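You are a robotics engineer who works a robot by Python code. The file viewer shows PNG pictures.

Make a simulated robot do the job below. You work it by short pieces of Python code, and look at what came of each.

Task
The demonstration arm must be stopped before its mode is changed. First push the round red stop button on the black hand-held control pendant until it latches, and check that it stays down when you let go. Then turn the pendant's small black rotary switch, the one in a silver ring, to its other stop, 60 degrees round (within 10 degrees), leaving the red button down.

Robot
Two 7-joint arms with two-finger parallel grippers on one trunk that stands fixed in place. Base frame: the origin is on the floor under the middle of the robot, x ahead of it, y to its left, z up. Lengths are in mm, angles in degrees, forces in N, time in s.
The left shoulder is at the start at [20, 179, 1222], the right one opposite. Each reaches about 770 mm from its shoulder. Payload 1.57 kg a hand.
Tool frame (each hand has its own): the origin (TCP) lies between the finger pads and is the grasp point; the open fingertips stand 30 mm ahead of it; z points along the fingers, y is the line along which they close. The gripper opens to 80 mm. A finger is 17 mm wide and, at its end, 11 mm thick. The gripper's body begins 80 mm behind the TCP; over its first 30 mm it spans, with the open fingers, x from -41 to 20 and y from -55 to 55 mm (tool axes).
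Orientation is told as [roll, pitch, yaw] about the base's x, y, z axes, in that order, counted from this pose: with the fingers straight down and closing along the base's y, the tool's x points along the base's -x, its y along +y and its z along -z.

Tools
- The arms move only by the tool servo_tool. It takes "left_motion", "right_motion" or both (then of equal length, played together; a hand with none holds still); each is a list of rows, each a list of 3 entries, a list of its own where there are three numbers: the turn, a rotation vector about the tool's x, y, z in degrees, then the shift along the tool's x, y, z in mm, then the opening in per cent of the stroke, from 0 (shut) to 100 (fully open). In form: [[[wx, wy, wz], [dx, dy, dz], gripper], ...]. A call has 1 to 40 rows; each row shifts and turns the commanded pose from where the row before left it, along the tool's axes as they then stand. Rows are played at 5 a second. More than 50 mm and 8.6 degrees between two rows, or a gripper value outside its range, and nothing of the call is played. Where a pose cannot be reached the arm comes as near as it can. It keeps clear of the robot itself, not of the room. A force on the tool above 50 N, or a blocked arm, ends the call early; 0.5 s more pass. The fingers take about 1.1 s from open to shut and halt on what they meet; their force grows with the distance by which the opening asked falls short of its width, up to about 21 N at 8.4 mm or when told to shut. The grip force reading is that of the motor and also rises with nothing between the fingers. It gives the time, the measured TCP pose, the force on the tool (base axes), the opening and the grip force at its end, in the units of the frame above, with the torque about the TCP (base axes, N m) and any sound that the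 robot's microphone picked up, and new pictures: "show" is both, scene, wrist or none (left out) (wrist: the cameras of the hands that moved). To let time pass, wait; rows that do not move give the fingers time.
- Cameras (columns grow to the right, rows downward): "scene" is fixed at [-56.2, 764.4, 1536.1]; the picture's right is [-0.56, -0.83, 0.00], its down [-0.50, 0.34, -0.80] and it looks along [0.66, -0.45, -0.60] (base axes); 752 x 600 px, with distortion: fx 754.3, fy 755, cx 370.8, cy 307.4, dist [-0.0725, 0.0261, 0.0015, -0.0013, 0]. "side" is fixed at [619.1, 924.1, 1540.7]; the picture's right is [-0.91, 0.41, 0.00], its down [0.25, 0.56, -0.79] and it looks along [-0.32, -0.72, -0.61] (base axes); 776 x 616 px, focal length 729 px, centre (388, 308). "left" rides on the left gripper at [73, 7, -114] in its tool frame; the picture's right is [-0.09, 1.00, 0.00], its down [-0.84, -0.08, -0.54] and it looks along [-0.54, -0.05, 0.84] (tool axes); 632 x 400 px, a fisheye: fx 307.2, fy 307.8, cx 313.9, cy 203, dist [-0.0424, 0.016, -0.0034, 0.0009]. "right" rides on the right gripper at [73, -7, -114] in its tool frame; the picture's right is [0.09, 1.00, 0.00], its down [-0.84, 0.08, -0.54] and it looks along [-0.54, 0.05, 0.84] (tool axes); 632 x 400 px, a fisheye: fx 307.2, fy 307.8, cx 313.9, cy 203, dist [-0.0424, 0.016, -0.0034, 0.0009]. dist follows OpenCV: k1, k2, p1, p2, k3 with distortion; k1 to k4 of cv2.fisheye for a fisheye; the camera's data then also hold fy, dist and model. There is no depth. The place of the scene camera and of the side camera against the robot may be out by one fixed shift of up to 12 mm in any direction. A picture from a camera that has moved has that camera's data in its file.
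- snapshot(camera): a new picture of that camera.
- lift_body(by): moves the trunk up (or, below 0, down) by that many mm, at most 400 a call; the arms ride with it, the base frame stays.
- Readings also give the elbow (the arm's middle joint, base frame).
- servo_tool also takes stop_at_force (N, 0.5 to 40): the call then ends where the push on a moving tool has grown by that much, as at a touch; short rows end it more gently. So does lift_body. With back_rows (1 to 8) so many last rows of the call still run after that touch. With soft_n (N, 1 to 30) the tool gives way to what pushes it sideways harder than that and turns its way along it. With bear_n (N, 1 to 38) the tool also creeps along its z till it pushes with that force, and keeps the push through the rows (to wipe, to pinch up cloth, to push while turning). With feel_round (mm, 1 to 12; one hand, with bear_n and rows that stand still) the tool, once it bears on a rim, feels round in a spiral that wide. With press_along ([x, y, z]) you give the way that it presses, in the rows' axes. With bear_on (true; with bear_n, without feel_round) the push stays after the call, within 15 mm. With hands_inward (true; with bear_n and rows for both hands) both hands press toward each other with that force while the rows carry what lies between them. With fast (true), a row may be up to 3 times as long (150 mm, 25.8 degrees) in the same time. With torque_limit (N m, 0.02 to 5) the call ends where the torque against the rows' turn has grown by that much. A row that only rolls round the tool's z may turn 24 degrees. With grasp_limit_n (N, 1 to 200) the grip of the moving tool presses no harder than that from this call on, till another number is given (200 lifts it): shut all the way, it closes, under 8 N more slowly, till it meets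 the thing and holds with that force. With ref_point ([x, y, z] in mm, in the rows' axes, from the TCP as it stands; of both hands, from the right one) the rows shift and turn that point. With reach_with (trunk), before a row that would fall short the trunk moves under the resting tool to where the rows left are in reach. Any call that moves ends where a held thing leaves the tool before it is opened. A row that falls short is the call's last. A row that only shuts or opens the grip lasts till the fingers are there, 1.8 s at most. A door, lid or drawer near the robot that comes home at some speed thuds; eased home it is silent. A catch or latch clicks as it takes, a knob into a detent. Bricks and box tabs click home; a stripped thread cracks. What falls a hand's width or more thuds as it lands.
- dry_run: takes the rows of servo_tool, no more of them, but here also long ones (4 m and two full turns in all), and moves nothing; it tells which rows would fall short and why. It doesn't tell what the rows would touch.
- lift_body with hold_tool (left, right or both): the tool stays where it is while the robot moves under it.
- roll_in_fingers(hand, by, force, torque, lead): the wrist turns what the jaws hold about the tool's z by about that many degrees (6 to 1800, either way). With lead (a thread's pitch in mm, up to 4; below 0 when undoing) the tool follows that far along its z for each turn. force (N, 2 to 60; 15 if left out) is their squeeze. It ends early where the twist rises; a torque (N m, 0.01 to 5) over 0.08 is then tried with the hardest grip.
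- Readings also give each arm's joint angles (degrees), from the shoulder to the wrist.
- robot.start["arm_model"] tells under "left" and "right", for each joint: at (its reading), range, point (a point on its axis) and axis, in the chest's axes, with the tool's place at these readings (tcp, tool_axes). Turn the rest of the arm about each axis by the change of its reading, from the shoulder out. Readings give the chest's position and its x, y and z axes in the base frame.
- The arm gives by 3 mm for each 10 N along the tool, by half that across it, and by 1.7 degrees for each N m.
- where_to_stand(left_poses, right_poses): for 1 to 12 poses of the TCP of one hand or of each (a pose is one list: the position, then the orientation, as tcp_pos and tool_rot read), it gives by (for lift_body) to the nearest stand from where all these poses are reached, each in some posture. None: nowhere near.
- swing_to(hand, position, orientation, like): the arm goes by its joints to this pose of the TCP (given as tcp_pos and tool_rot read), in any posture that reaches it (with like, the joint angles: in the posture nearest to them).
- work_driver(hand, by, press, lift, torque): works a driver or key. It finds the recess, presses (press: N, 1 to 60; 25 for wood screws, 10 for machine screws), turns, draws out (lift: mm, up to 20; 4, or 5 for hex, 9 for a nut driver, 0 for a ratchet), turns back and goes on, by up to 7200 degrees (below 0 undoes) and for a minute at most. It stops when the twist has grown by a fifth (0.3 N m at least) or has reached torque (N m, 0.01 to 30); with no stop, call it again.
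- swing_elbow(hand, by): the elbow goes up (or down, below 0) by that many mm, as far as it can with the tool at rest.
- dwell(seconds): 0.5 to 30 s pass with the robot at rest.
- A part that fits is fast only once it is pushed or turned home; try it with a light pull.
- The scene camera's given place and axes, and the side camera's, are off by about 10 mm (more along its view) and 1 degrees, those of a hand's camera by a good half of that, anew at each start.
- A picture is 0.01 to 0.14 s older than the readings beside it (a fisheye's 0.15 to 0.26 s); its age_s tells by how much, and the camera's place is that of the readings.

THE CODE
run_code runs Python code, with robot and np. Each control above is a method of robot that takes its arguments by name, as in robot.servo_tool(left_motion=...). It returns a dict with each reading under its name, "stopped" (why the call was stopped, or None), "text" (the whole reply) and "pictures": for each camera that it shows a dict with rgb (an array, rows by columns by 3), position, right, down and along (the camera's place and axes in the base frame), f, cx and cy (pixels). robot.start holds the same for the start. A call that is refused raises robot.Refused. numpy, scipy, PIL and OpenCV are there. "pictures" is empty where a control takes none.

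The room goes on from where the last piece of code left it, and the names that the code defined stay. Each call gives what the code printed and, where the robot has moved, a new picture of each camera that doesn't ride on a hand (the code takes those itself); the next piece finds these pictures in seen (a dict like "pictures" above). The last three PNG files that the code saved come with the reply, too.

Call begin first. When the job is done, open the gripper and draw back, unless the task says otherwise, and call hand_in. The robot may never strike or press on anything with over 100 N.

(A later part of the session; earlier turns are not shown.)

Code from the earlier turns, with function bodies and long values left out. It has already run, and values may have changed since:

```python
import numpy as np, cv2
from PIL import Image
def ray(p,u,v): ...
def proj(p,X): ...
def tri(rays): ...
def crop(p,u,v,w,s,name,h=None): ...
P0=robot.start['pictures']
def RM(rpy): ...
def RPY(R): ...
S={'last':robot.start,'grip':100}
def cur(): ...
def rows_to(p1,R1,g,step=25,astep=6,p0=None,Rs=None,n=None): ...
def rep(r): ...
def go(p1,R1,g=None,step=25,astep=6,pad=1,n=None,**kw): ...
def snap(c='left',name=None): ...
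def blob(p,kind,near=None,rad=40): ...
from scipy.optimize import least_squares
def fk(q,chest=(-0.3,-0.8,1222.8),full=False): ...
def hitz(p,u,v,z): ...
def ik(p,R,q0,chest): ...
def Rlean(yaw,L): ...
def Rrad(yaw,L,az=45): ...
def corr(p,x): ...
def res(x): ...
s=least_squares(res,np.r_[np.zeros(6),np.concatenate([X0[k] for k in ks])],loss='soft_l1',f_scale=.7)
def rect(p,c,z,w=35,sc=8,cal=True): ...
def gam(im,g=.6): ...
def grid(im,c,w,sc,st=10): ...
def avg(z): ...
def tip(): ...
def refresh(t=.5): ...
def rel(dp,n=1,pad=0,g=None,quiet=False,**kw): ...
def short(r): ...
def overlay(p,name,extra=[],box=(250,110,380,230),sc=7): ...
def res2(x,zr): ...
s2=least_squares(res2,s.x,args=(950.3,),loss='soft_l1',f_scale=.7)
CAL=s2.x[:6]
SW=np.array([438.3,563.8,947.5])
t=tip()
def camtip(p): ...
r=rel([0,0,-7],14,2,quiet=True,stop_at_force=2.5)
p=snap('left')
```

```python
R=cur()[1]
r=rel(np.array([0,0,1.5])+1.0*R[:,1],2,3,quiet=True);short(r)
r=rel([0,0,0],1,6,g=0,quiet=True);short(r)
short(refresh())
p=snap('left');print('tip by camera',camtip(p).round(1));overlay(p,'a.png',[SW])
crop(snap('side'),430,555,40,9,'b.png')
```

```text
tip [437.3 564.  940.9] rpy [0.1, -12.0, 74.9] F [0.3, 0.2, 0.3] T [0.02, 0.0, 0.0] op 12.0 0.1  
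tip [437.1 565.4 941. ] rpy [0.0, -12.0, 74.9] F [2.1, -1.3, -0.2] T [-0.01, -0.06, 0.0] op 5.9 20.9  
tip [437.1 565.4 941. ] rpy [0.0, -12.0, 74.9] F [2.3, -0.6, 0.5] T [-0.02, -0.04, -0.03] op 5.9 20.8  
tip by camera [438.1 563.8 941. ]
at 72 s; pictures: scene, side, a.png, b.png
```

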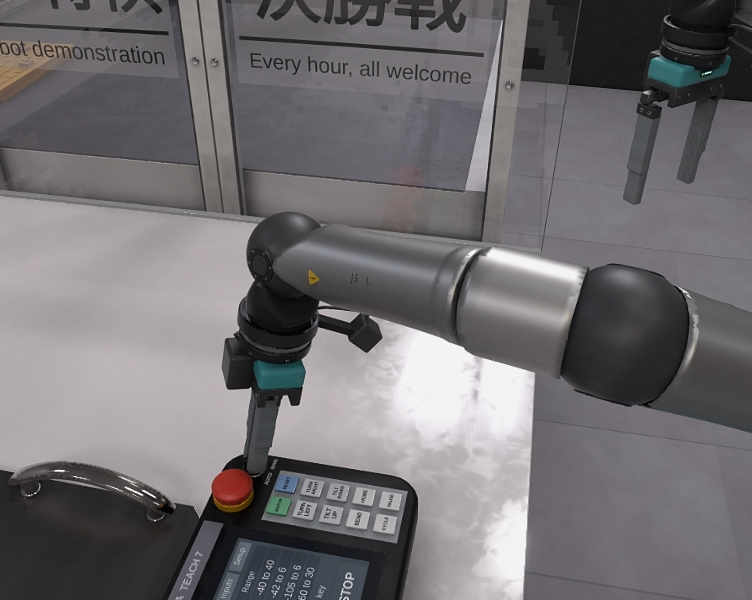

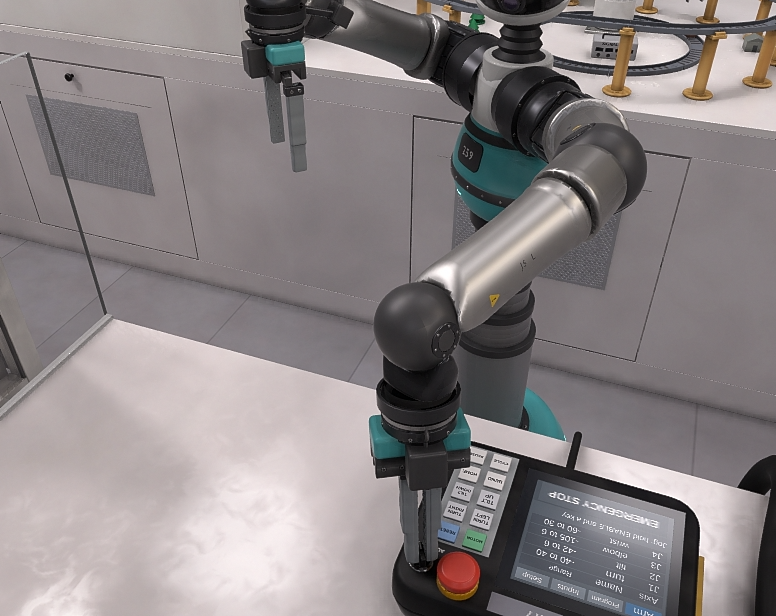

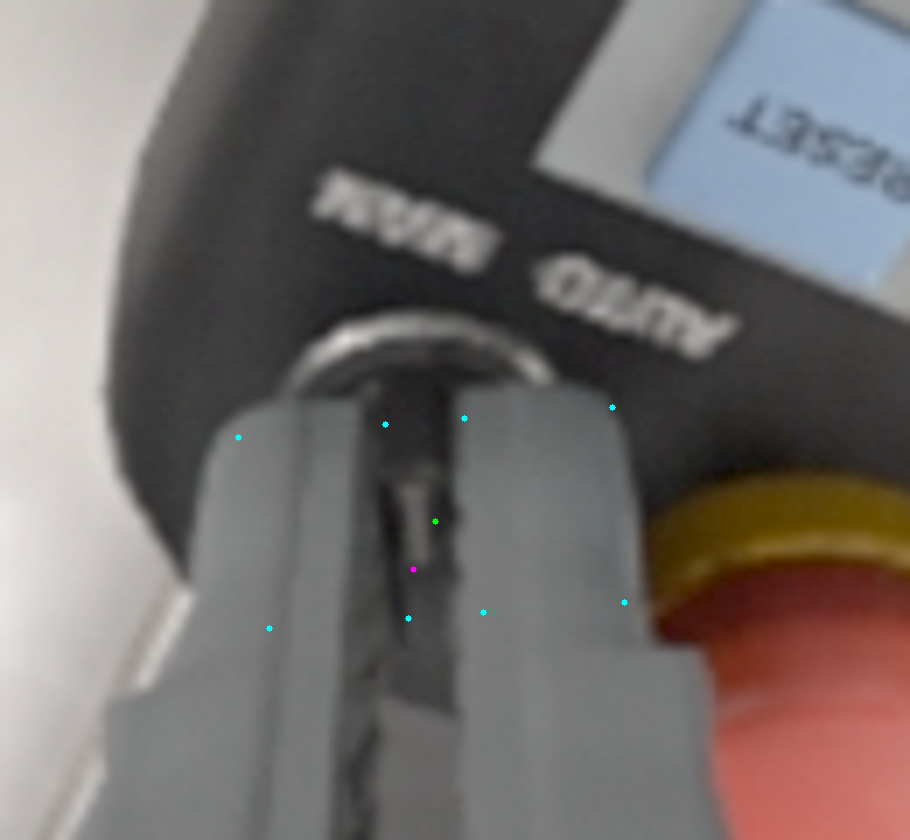

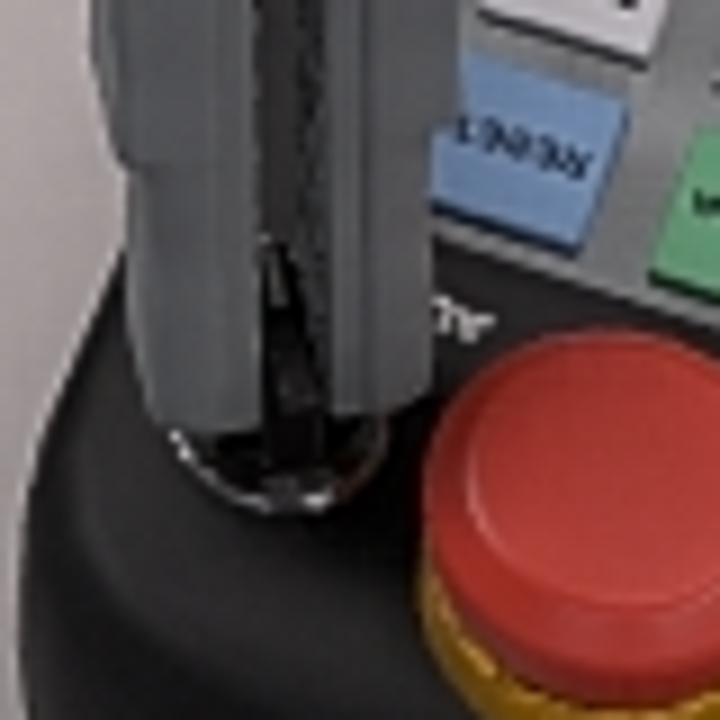

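```python
r=rel([0.6,-0.15,0],1,2,quiet=True);short(r)
AX=cur()[1].T@np.array([0,0,1.])
turned=0
def turn(deg,n=2,pad=3):
    global turned
    r=robot.servo_tool(left_motion=[[list(map(float,-AX*deg/n)),[0,0,0],0]]*n+[[[0,0,0],[0,0,0],0]]*pad,ref_point=[0,0,30],torque_limit=0.45)
    S['last']=r;turned+=deg;print(turned,end=' ');short(r);return r
for i in range(6):
    r=turn(5)
    if r['stopped'] or np.linalg.norm(r['left_contact_force'])>7 or abs(r['left_ft_torque'][2])>.3: break
p=snap('left');overlay(p,'a.png',[SW])
crop(snap('side'),430,555,40,9,'b.png')
```

```text
tip [437.1 565.4 941. ] rpy [0.0, -12.0, 74.9] F [2.8, -0.8, -0.3] T [0.01, -0.08, -0.02] op 5.9 21.3  
5 tip [437.1 564.3 940.7] rpy [-0.1, -12.0, 69.8] F [0.6, -3.5, 0.1] T [0.0, -0.05, 0.01] op 5.9 20.9  
10 tip [437.  564.3 940.6] rpy [0.0, -11.8, 65.1] F [1.0, -3.8, 0.0] T [0.06, -0.06, 0.05] op 5.9 20.7  
15 tip [438.1 562.5 940.4] rpy [-0.2, -11.9, 60.0] F [1.6, -0.4, 0.2] T [0.0, 0.01, 0.03] op 5.9 21.5  
20 tip [438.1 562.5 940.4] rpy [-0.1, -11.9, 55.0] F [0.0, -1.2, 0.4] T [0.0, -0.01, -0.05] op 5.9 20.9  
25 tip [436.9 563.4 941.4] rpy [0.1, -11.9, 49.8] F [-2.8, -1.8, 1.6] T [0.0, -0.03, 0.02] op 5.9 21.5  
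30 tip [436.9 563.4 941.4] rpy [-0.1, -11.9, 44.7] F [-1.2, -2.1, -0.2] T [0.05, -0.09, -0.01] op 5.9 20.8
at 79 s; pictures: scene, side, a.png, b.png
```

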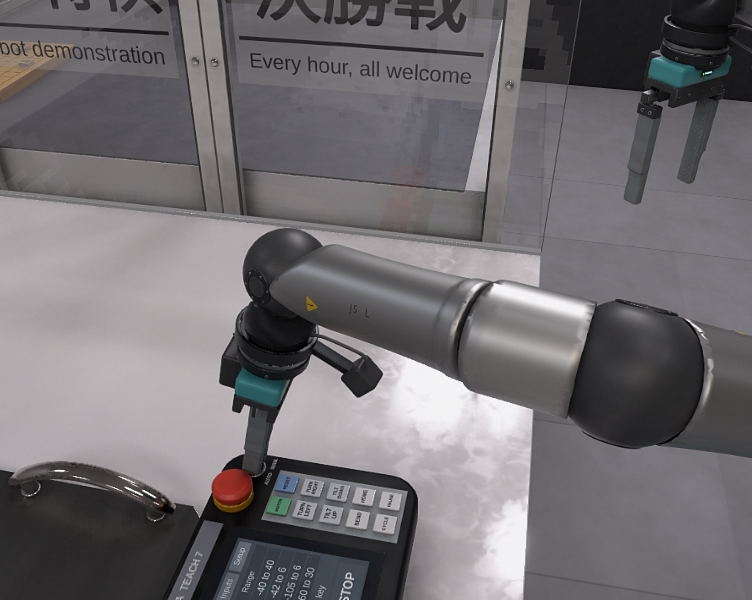

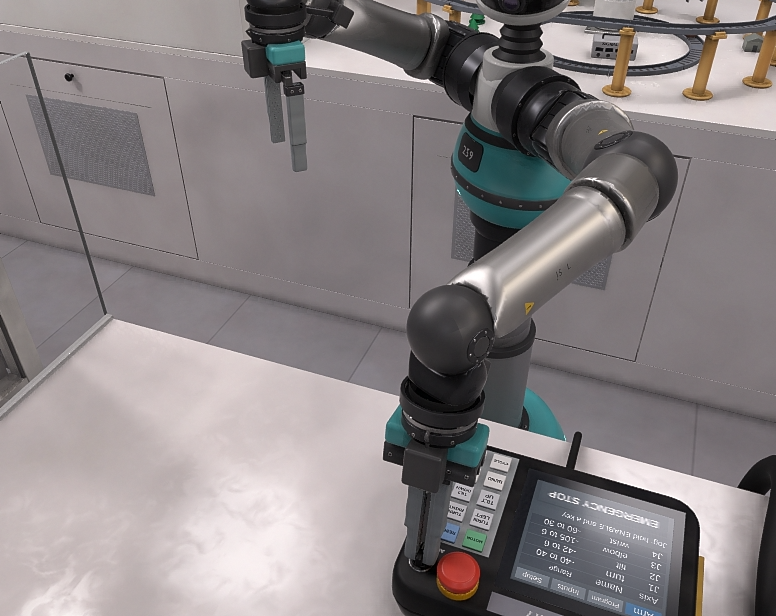

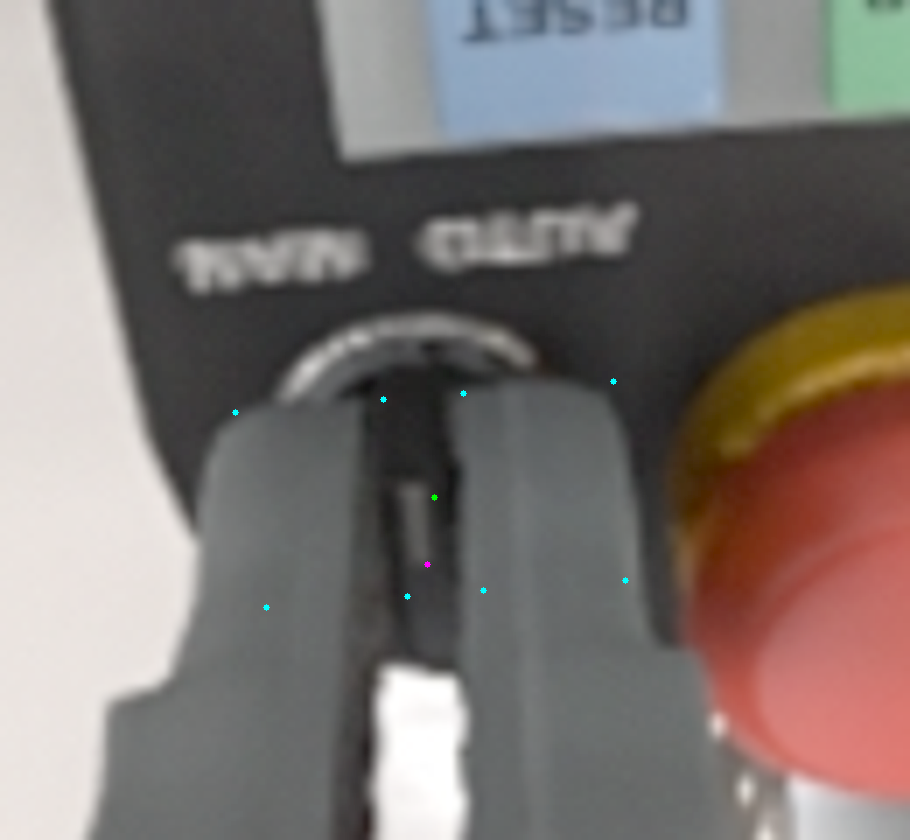

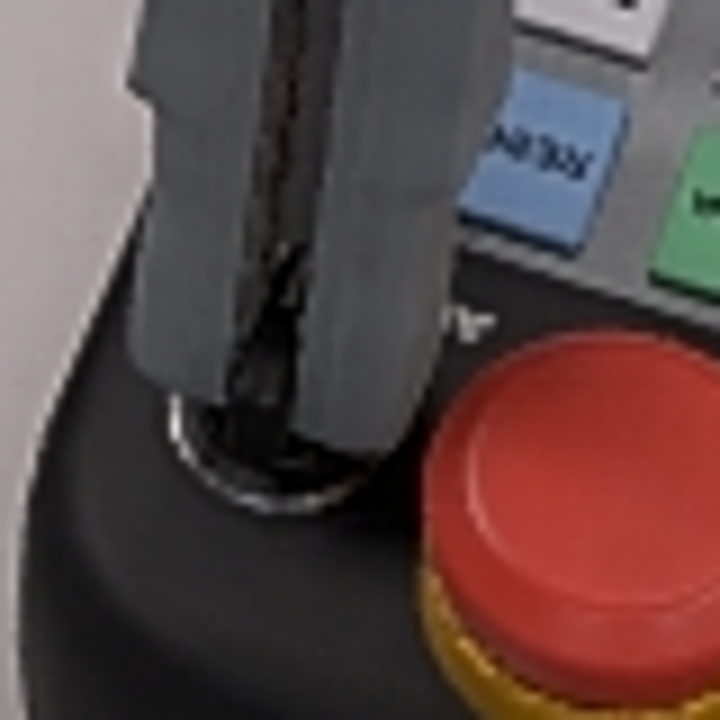

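```python
for d in (5,5,5,5,5,3,2,1.5,1.5):
    r=turn(d)
    if r['stopped'] or np.linalg.norm(r['left_contact_force'])>7 or r['left_ft_torque'][2]>.13: break
short(refresh())
p=snap('left');overlay(p,'a.png',[SW])
crop(snap('side'),430,555,40,9,'b.png')
```

```text
35 tip [437.9 564.4 941.5] rpy [-0.1, -11.8, 39.8] F [-0.5, -3.4, -0.3] T [0.03, -0.05, 0.01] op 5.9 21.1  
40 tip [437.9 564.5 941.5] rpy [0.0, -11.8, 34.8] F [-0.3, -0.5, -0.7] T [0.05, -0.01, -0.02] op 5.9 21.6  
45 tip [437.6 564.2 939.9] rpy [0.1, -11.8, 29.9] F [0.6, -0.3, 0.7] T [0.0, 0.0, -0.03] op 5.9 21.1  
50 tip [436.6 564.5 940.5] rpy [0.0, -11.8, 25.0] F [-0.2, -3.1, 0.9] T [0.05, -0.03, -0.03] op 5.9 20.6  
55 tip [436.7 565.4 941.7] rpy [-0.2, -11.9, 19.7] F [0.6, -3.5, -0.1] T [-0.01, 0.01, -0.05] op 5.9 21.3  
58 tip [436.5 565.4 941.7] rpy [0.1, -11.9, 16.9] F [1.7, 0.2, -0.1] T [-0.05, 0.07, -0.04] op 5.9 20.7  ['heard: click']
60 tip [436.5 565.4 941.7] rpy [-0.1, -11.8, 15.1] F [-2.2, -2.7, 0.4] T [-0.03, -0.08, 0.07] op 5.9 21.0  
61.5 tip [435.8 563.4 940.6] rpy [-0.5, -11.8, 14.0] F [-1.0, -3.6, -0.4] T [-0.05, -0.06, 0.36] op 5.9 20.9  
tip [435.8 563.4 940.6] rpy [-0.5, -11.8, 14.0] F [-0.1, -4.3, -1.1] T [-0.04, 0.01, 0.33] op 5.9 20.7
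at 90 s; pictures: scene, side, a.png, b.png
```

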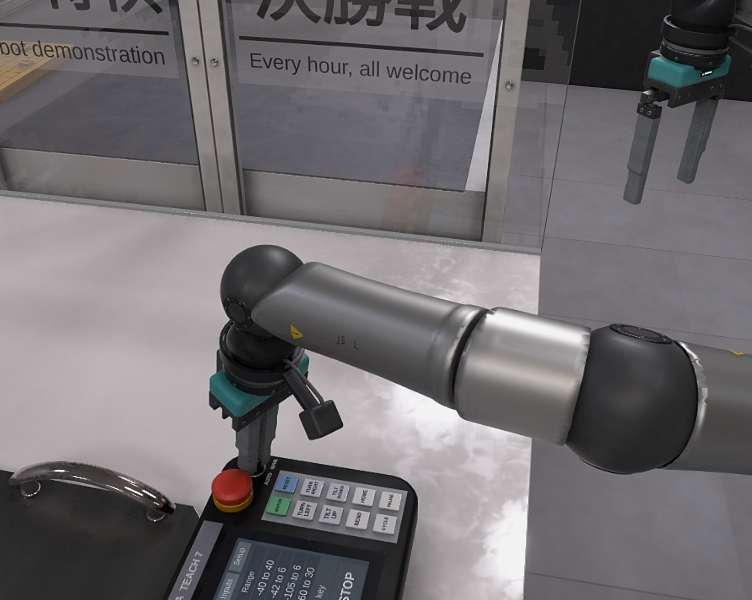

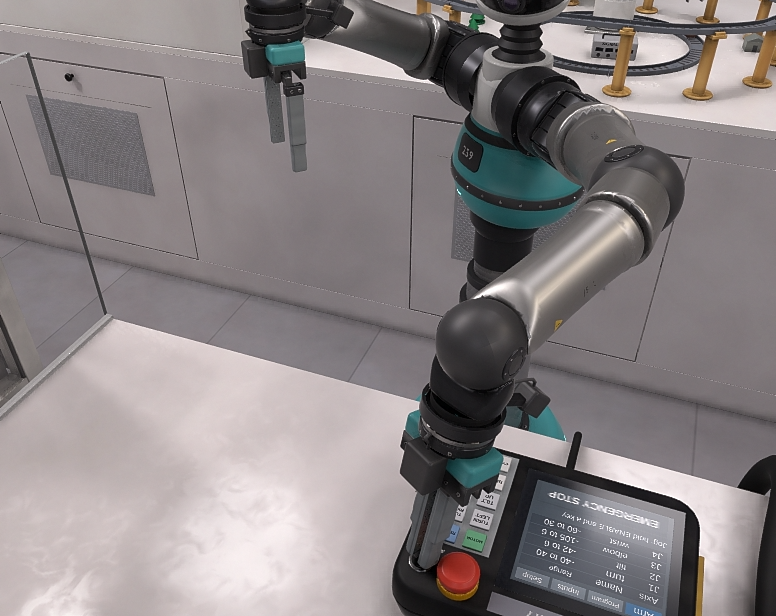

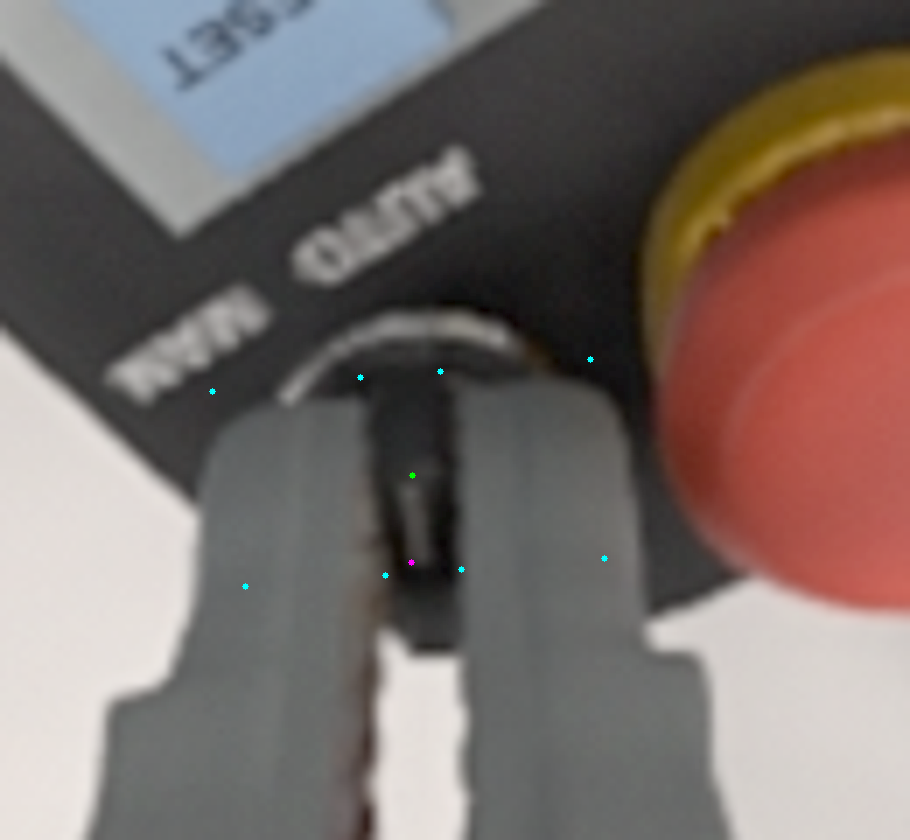

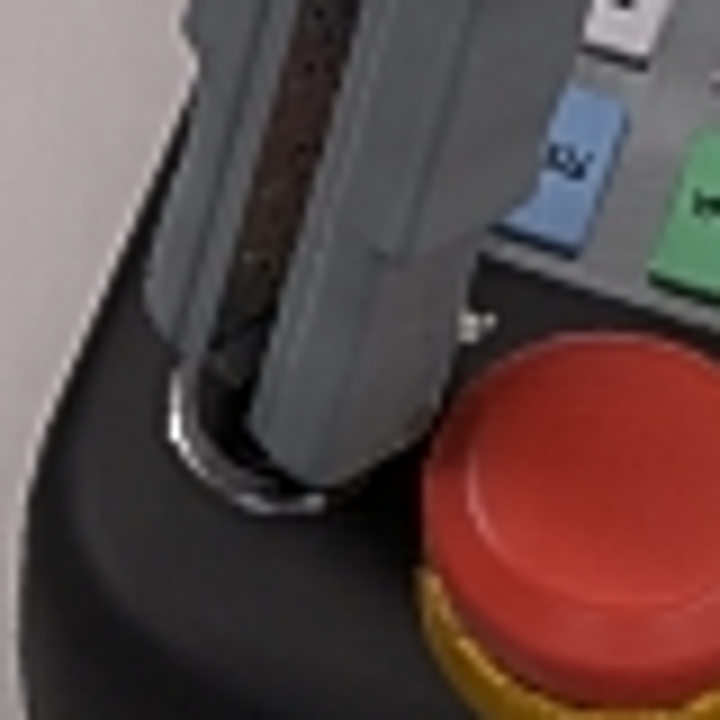

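```python
r=turn(-1.5)
r=rel([0,-0.7,0],1,2,quiet=True);short(r)
r=rel([0,0,0],1,5,g=12.5,quiet=True);short(r)
R=cur()[1]
r=rel(-R[:,2]*24,12,2,quiet=True,stop_at_force=4);short(r)
if not r['stopped']:
    r=rel(-R[:,2]*36,4,3,quiet=True);short(r)
    r=rel([0,0,0],1,6,g=100,quiet=True);short(r)
short(refresh(1))
p=snap('left');W=[p];overlay(p,'a.png',[SW],box=(250,80,400,210),sc=6)
Image.fromarray(np.hstack([np.array(crop(P0['side'],440,560,45,7,None)),np.array(crop(snap('side'),440,560,45,7,None))])).save('b.png')
```

```text
60.0 tip [435.9 563.8 940.7] rpy [-0.3, -12.0, 14.9] F [0.3, -2.5, -0.3] T [0.02, -0.03, 0.04] op 5.8 21.2  
tip [436.  563.8 940.7] rpy [-0.3, -12.0, 14.9] F [-0.2, -0.7, 0.0] T [-0.01, -0.02, 0.08] op 5.8 21.8  
tip [436.  563.8 940.7] rpy [-0.3, -12.0, 14.9] F [-0.5, -0.5, 0.6] T [-0.01, 0.0, 0.04] op 9.2 0.1  
tip [432.5 562.9 964.8] rpy [-0.3, -12.0, 14.9] F [0.2, -0.1, 0.0] T [-0.03, -0.01, -0.03] op 9.2 0.0  
tip [ 425.1  560.  1000. ] rpy [-0.3, -12.0, 14.9] F [-0.9, 0.6, -0.3] T [0.01, -0.04, -0.02] op 9.2 0.0  
tip [425.1 560.1 999.9] rpy [-0.3, -12.0, 14.9] F [-0.2, 0.1, -0.1] T [0.0, 0.01, 0.03] op 79.9 0.0  
tip [425.1 560.1 999.8] rpy [-0.3, -12.0, 14.9] F [0.2, 0.1, 0.6] T [0.0, -0.01, -0.01] op 79.9 0.0
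at 102 s; pictures: scene, side, a.png, b.png
```

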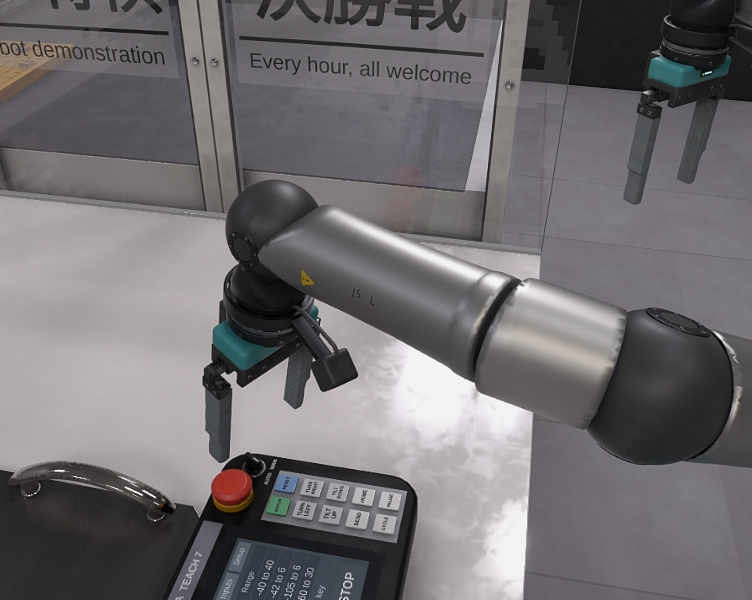

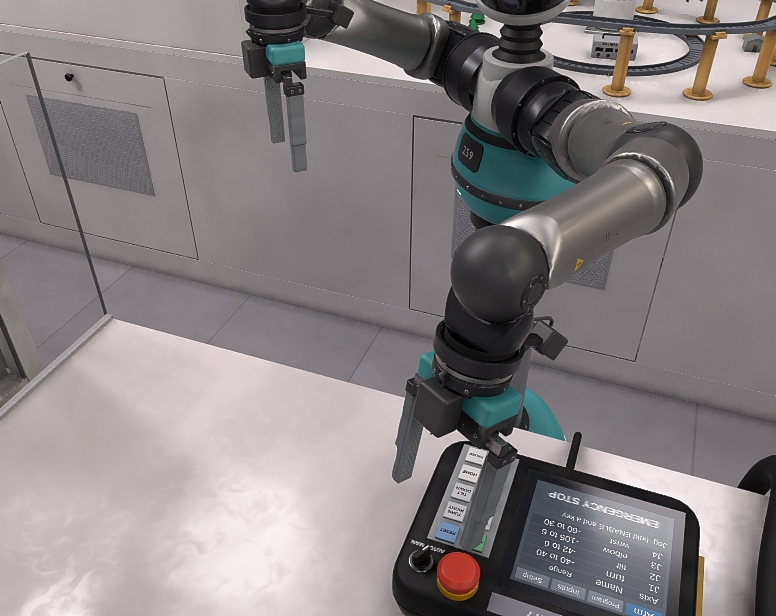

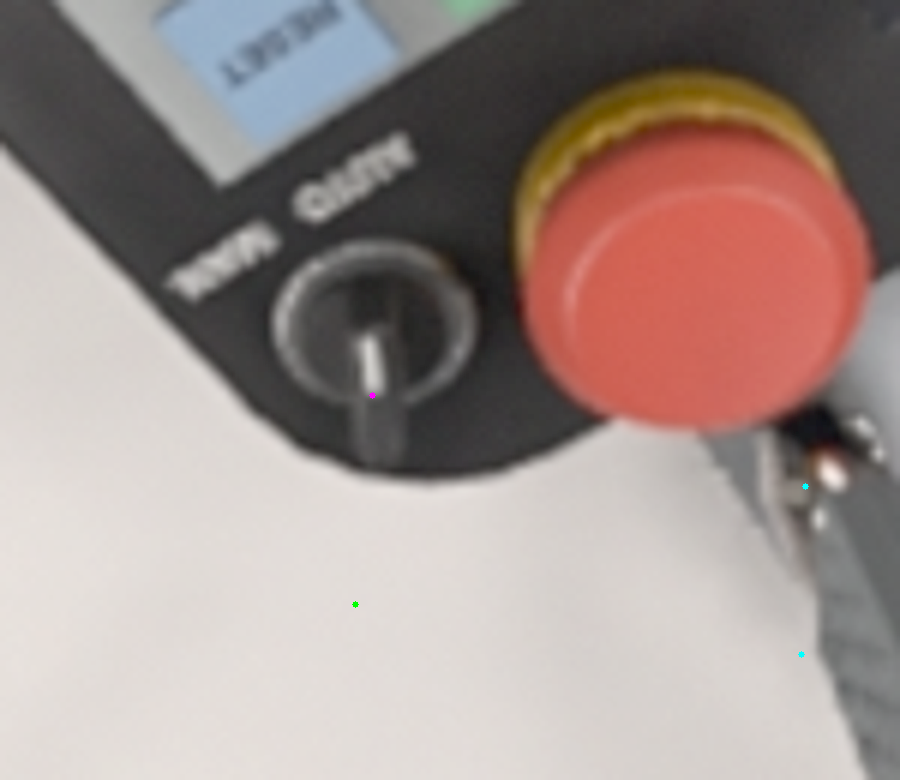

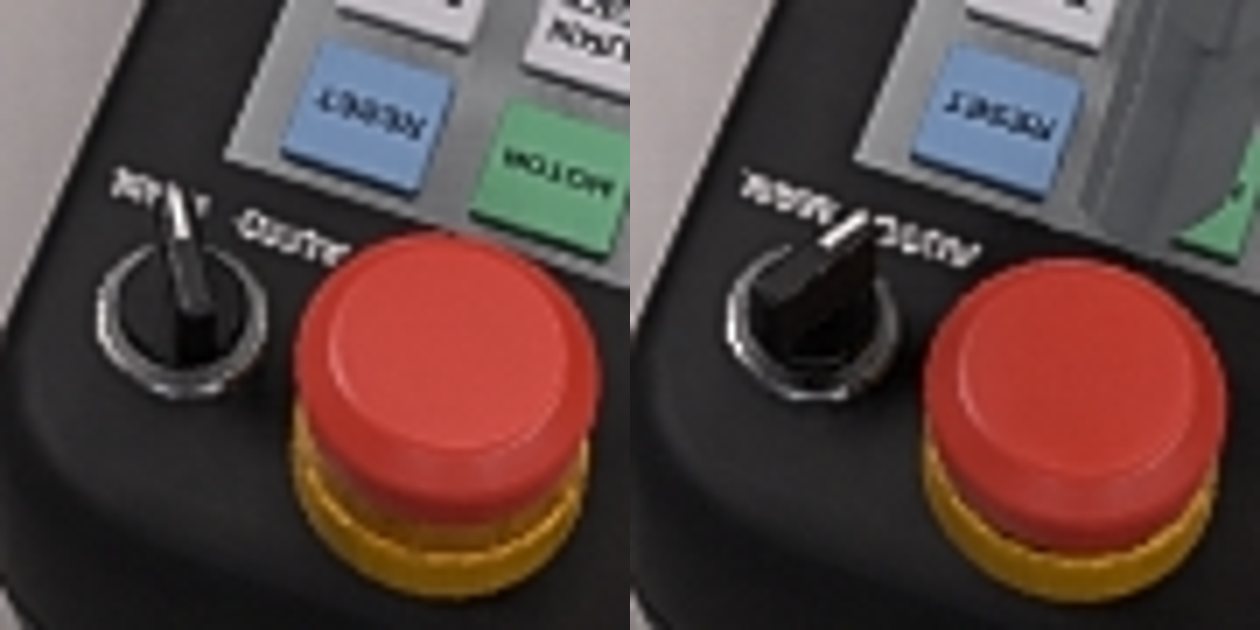

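```python
q=corr(W[0],CAL)
a=hitz(q,250+(367+.5)/6-.5,80+(338+.5)/6-.5,947.5);c_=hitz(q,250+(383+.5)/6-.5,80+(463+.5)/6-.5,947.5)
print('blade yaw now',np.degrees(np.arctan2(*(c_-a)[1::-1])),'(was 74.9)')
r=go([375,440,1160],Rrad(20,5),100,pad=3)
short(refresh(3))
Image.fromarray(np.vstack([np.hstack([np.array(crop(P0[c],u,v,45,6,None)),np.array(crop(snap(c),u,v,45,6,None))]) for c,u,v in (('side',440,560),('scene',245,480))])).save('b.png')
```

```text
blade yaw now 15.335093293311742 (was 74.9)
stopped None; clock 104.1; left_tcp_pos [374.0, 442.4, 1160.3]; left_tool_rot [2.2, -4.5, 19.6]; left_contact_force [0.6, -0.2, -0.8]; left_ft_torque [0.02, 0.02, 0.03]; left_opening 79.9; left_grasp_force 0.0; left_joint angles [-20.6, 125.8, 31.1, 70.1, 116.4, -102.2, 19.5]; left_elbow [108.2, 406.3, 1283.8]; 
["left joints allow a turn about the tool's z of: [190.0, -160.0]"]
tip [ 376.2  444.7 1130.2] rpy [2.2, -4.6, 19.8] F [1.0, -0.6, -1.1] T [-0.01, 0.01, 0.02] op 79.9 0.0
at 107 s; pictures: scene, side, b.png
```

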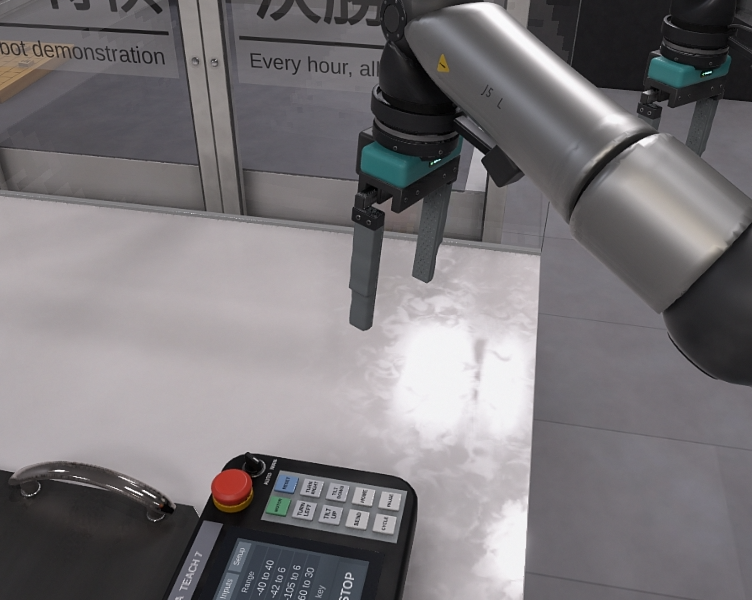

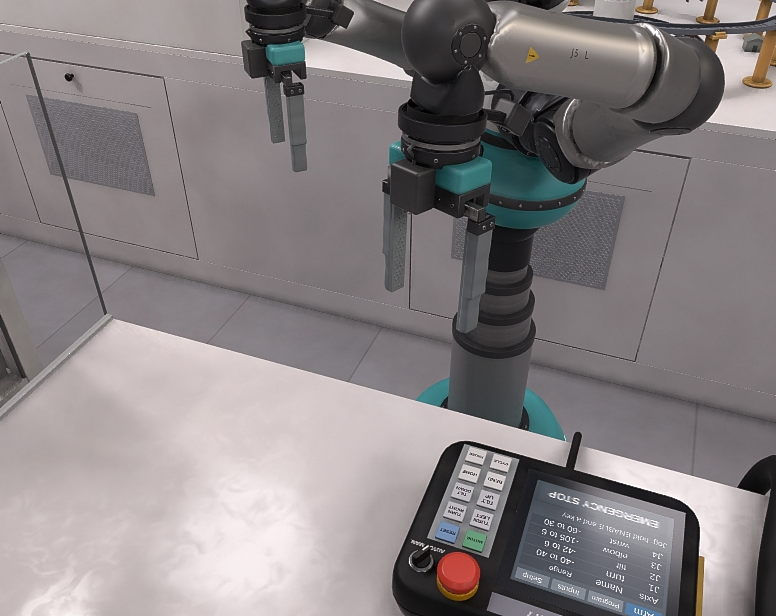

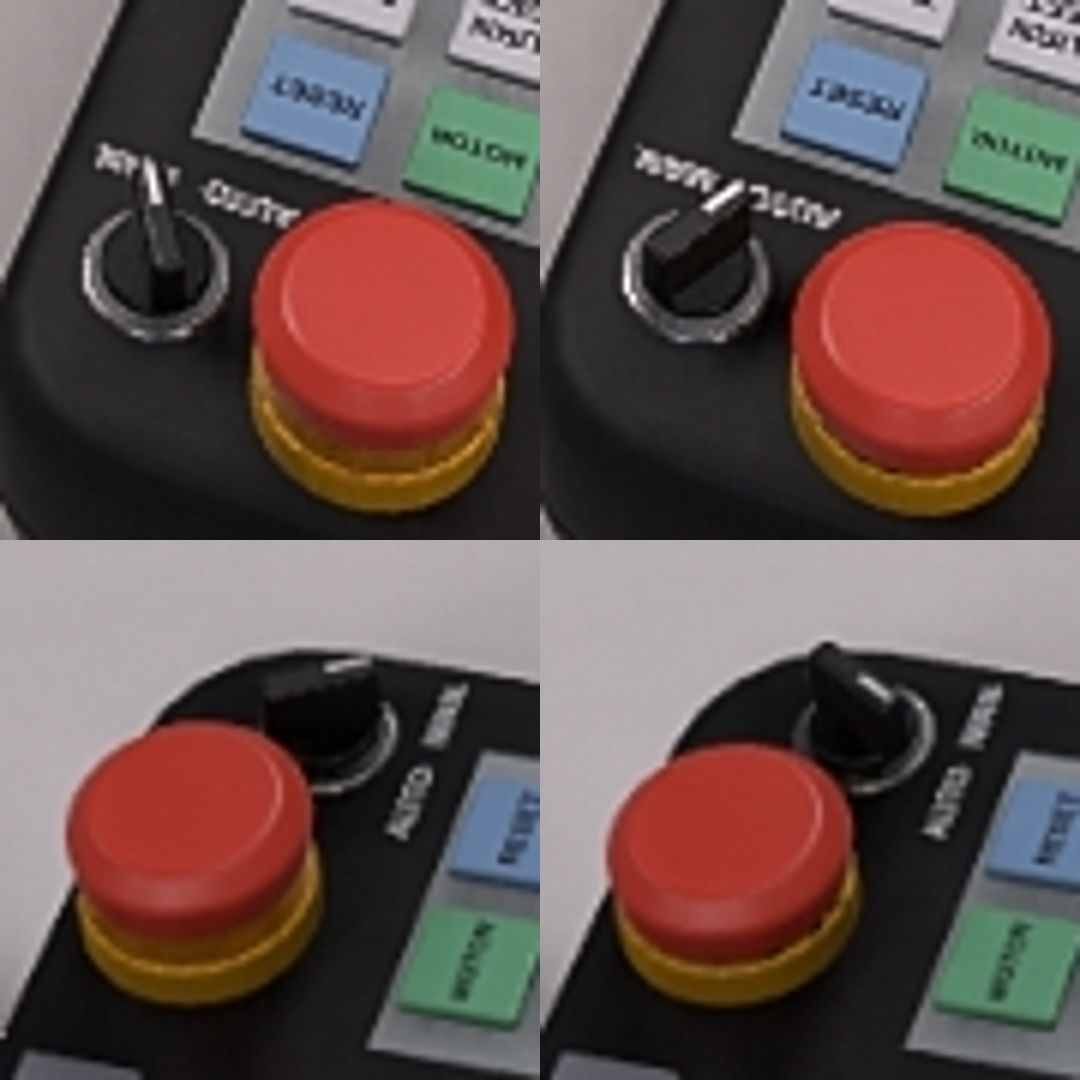

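Request:
hand_in()

```text
Handed in.
```

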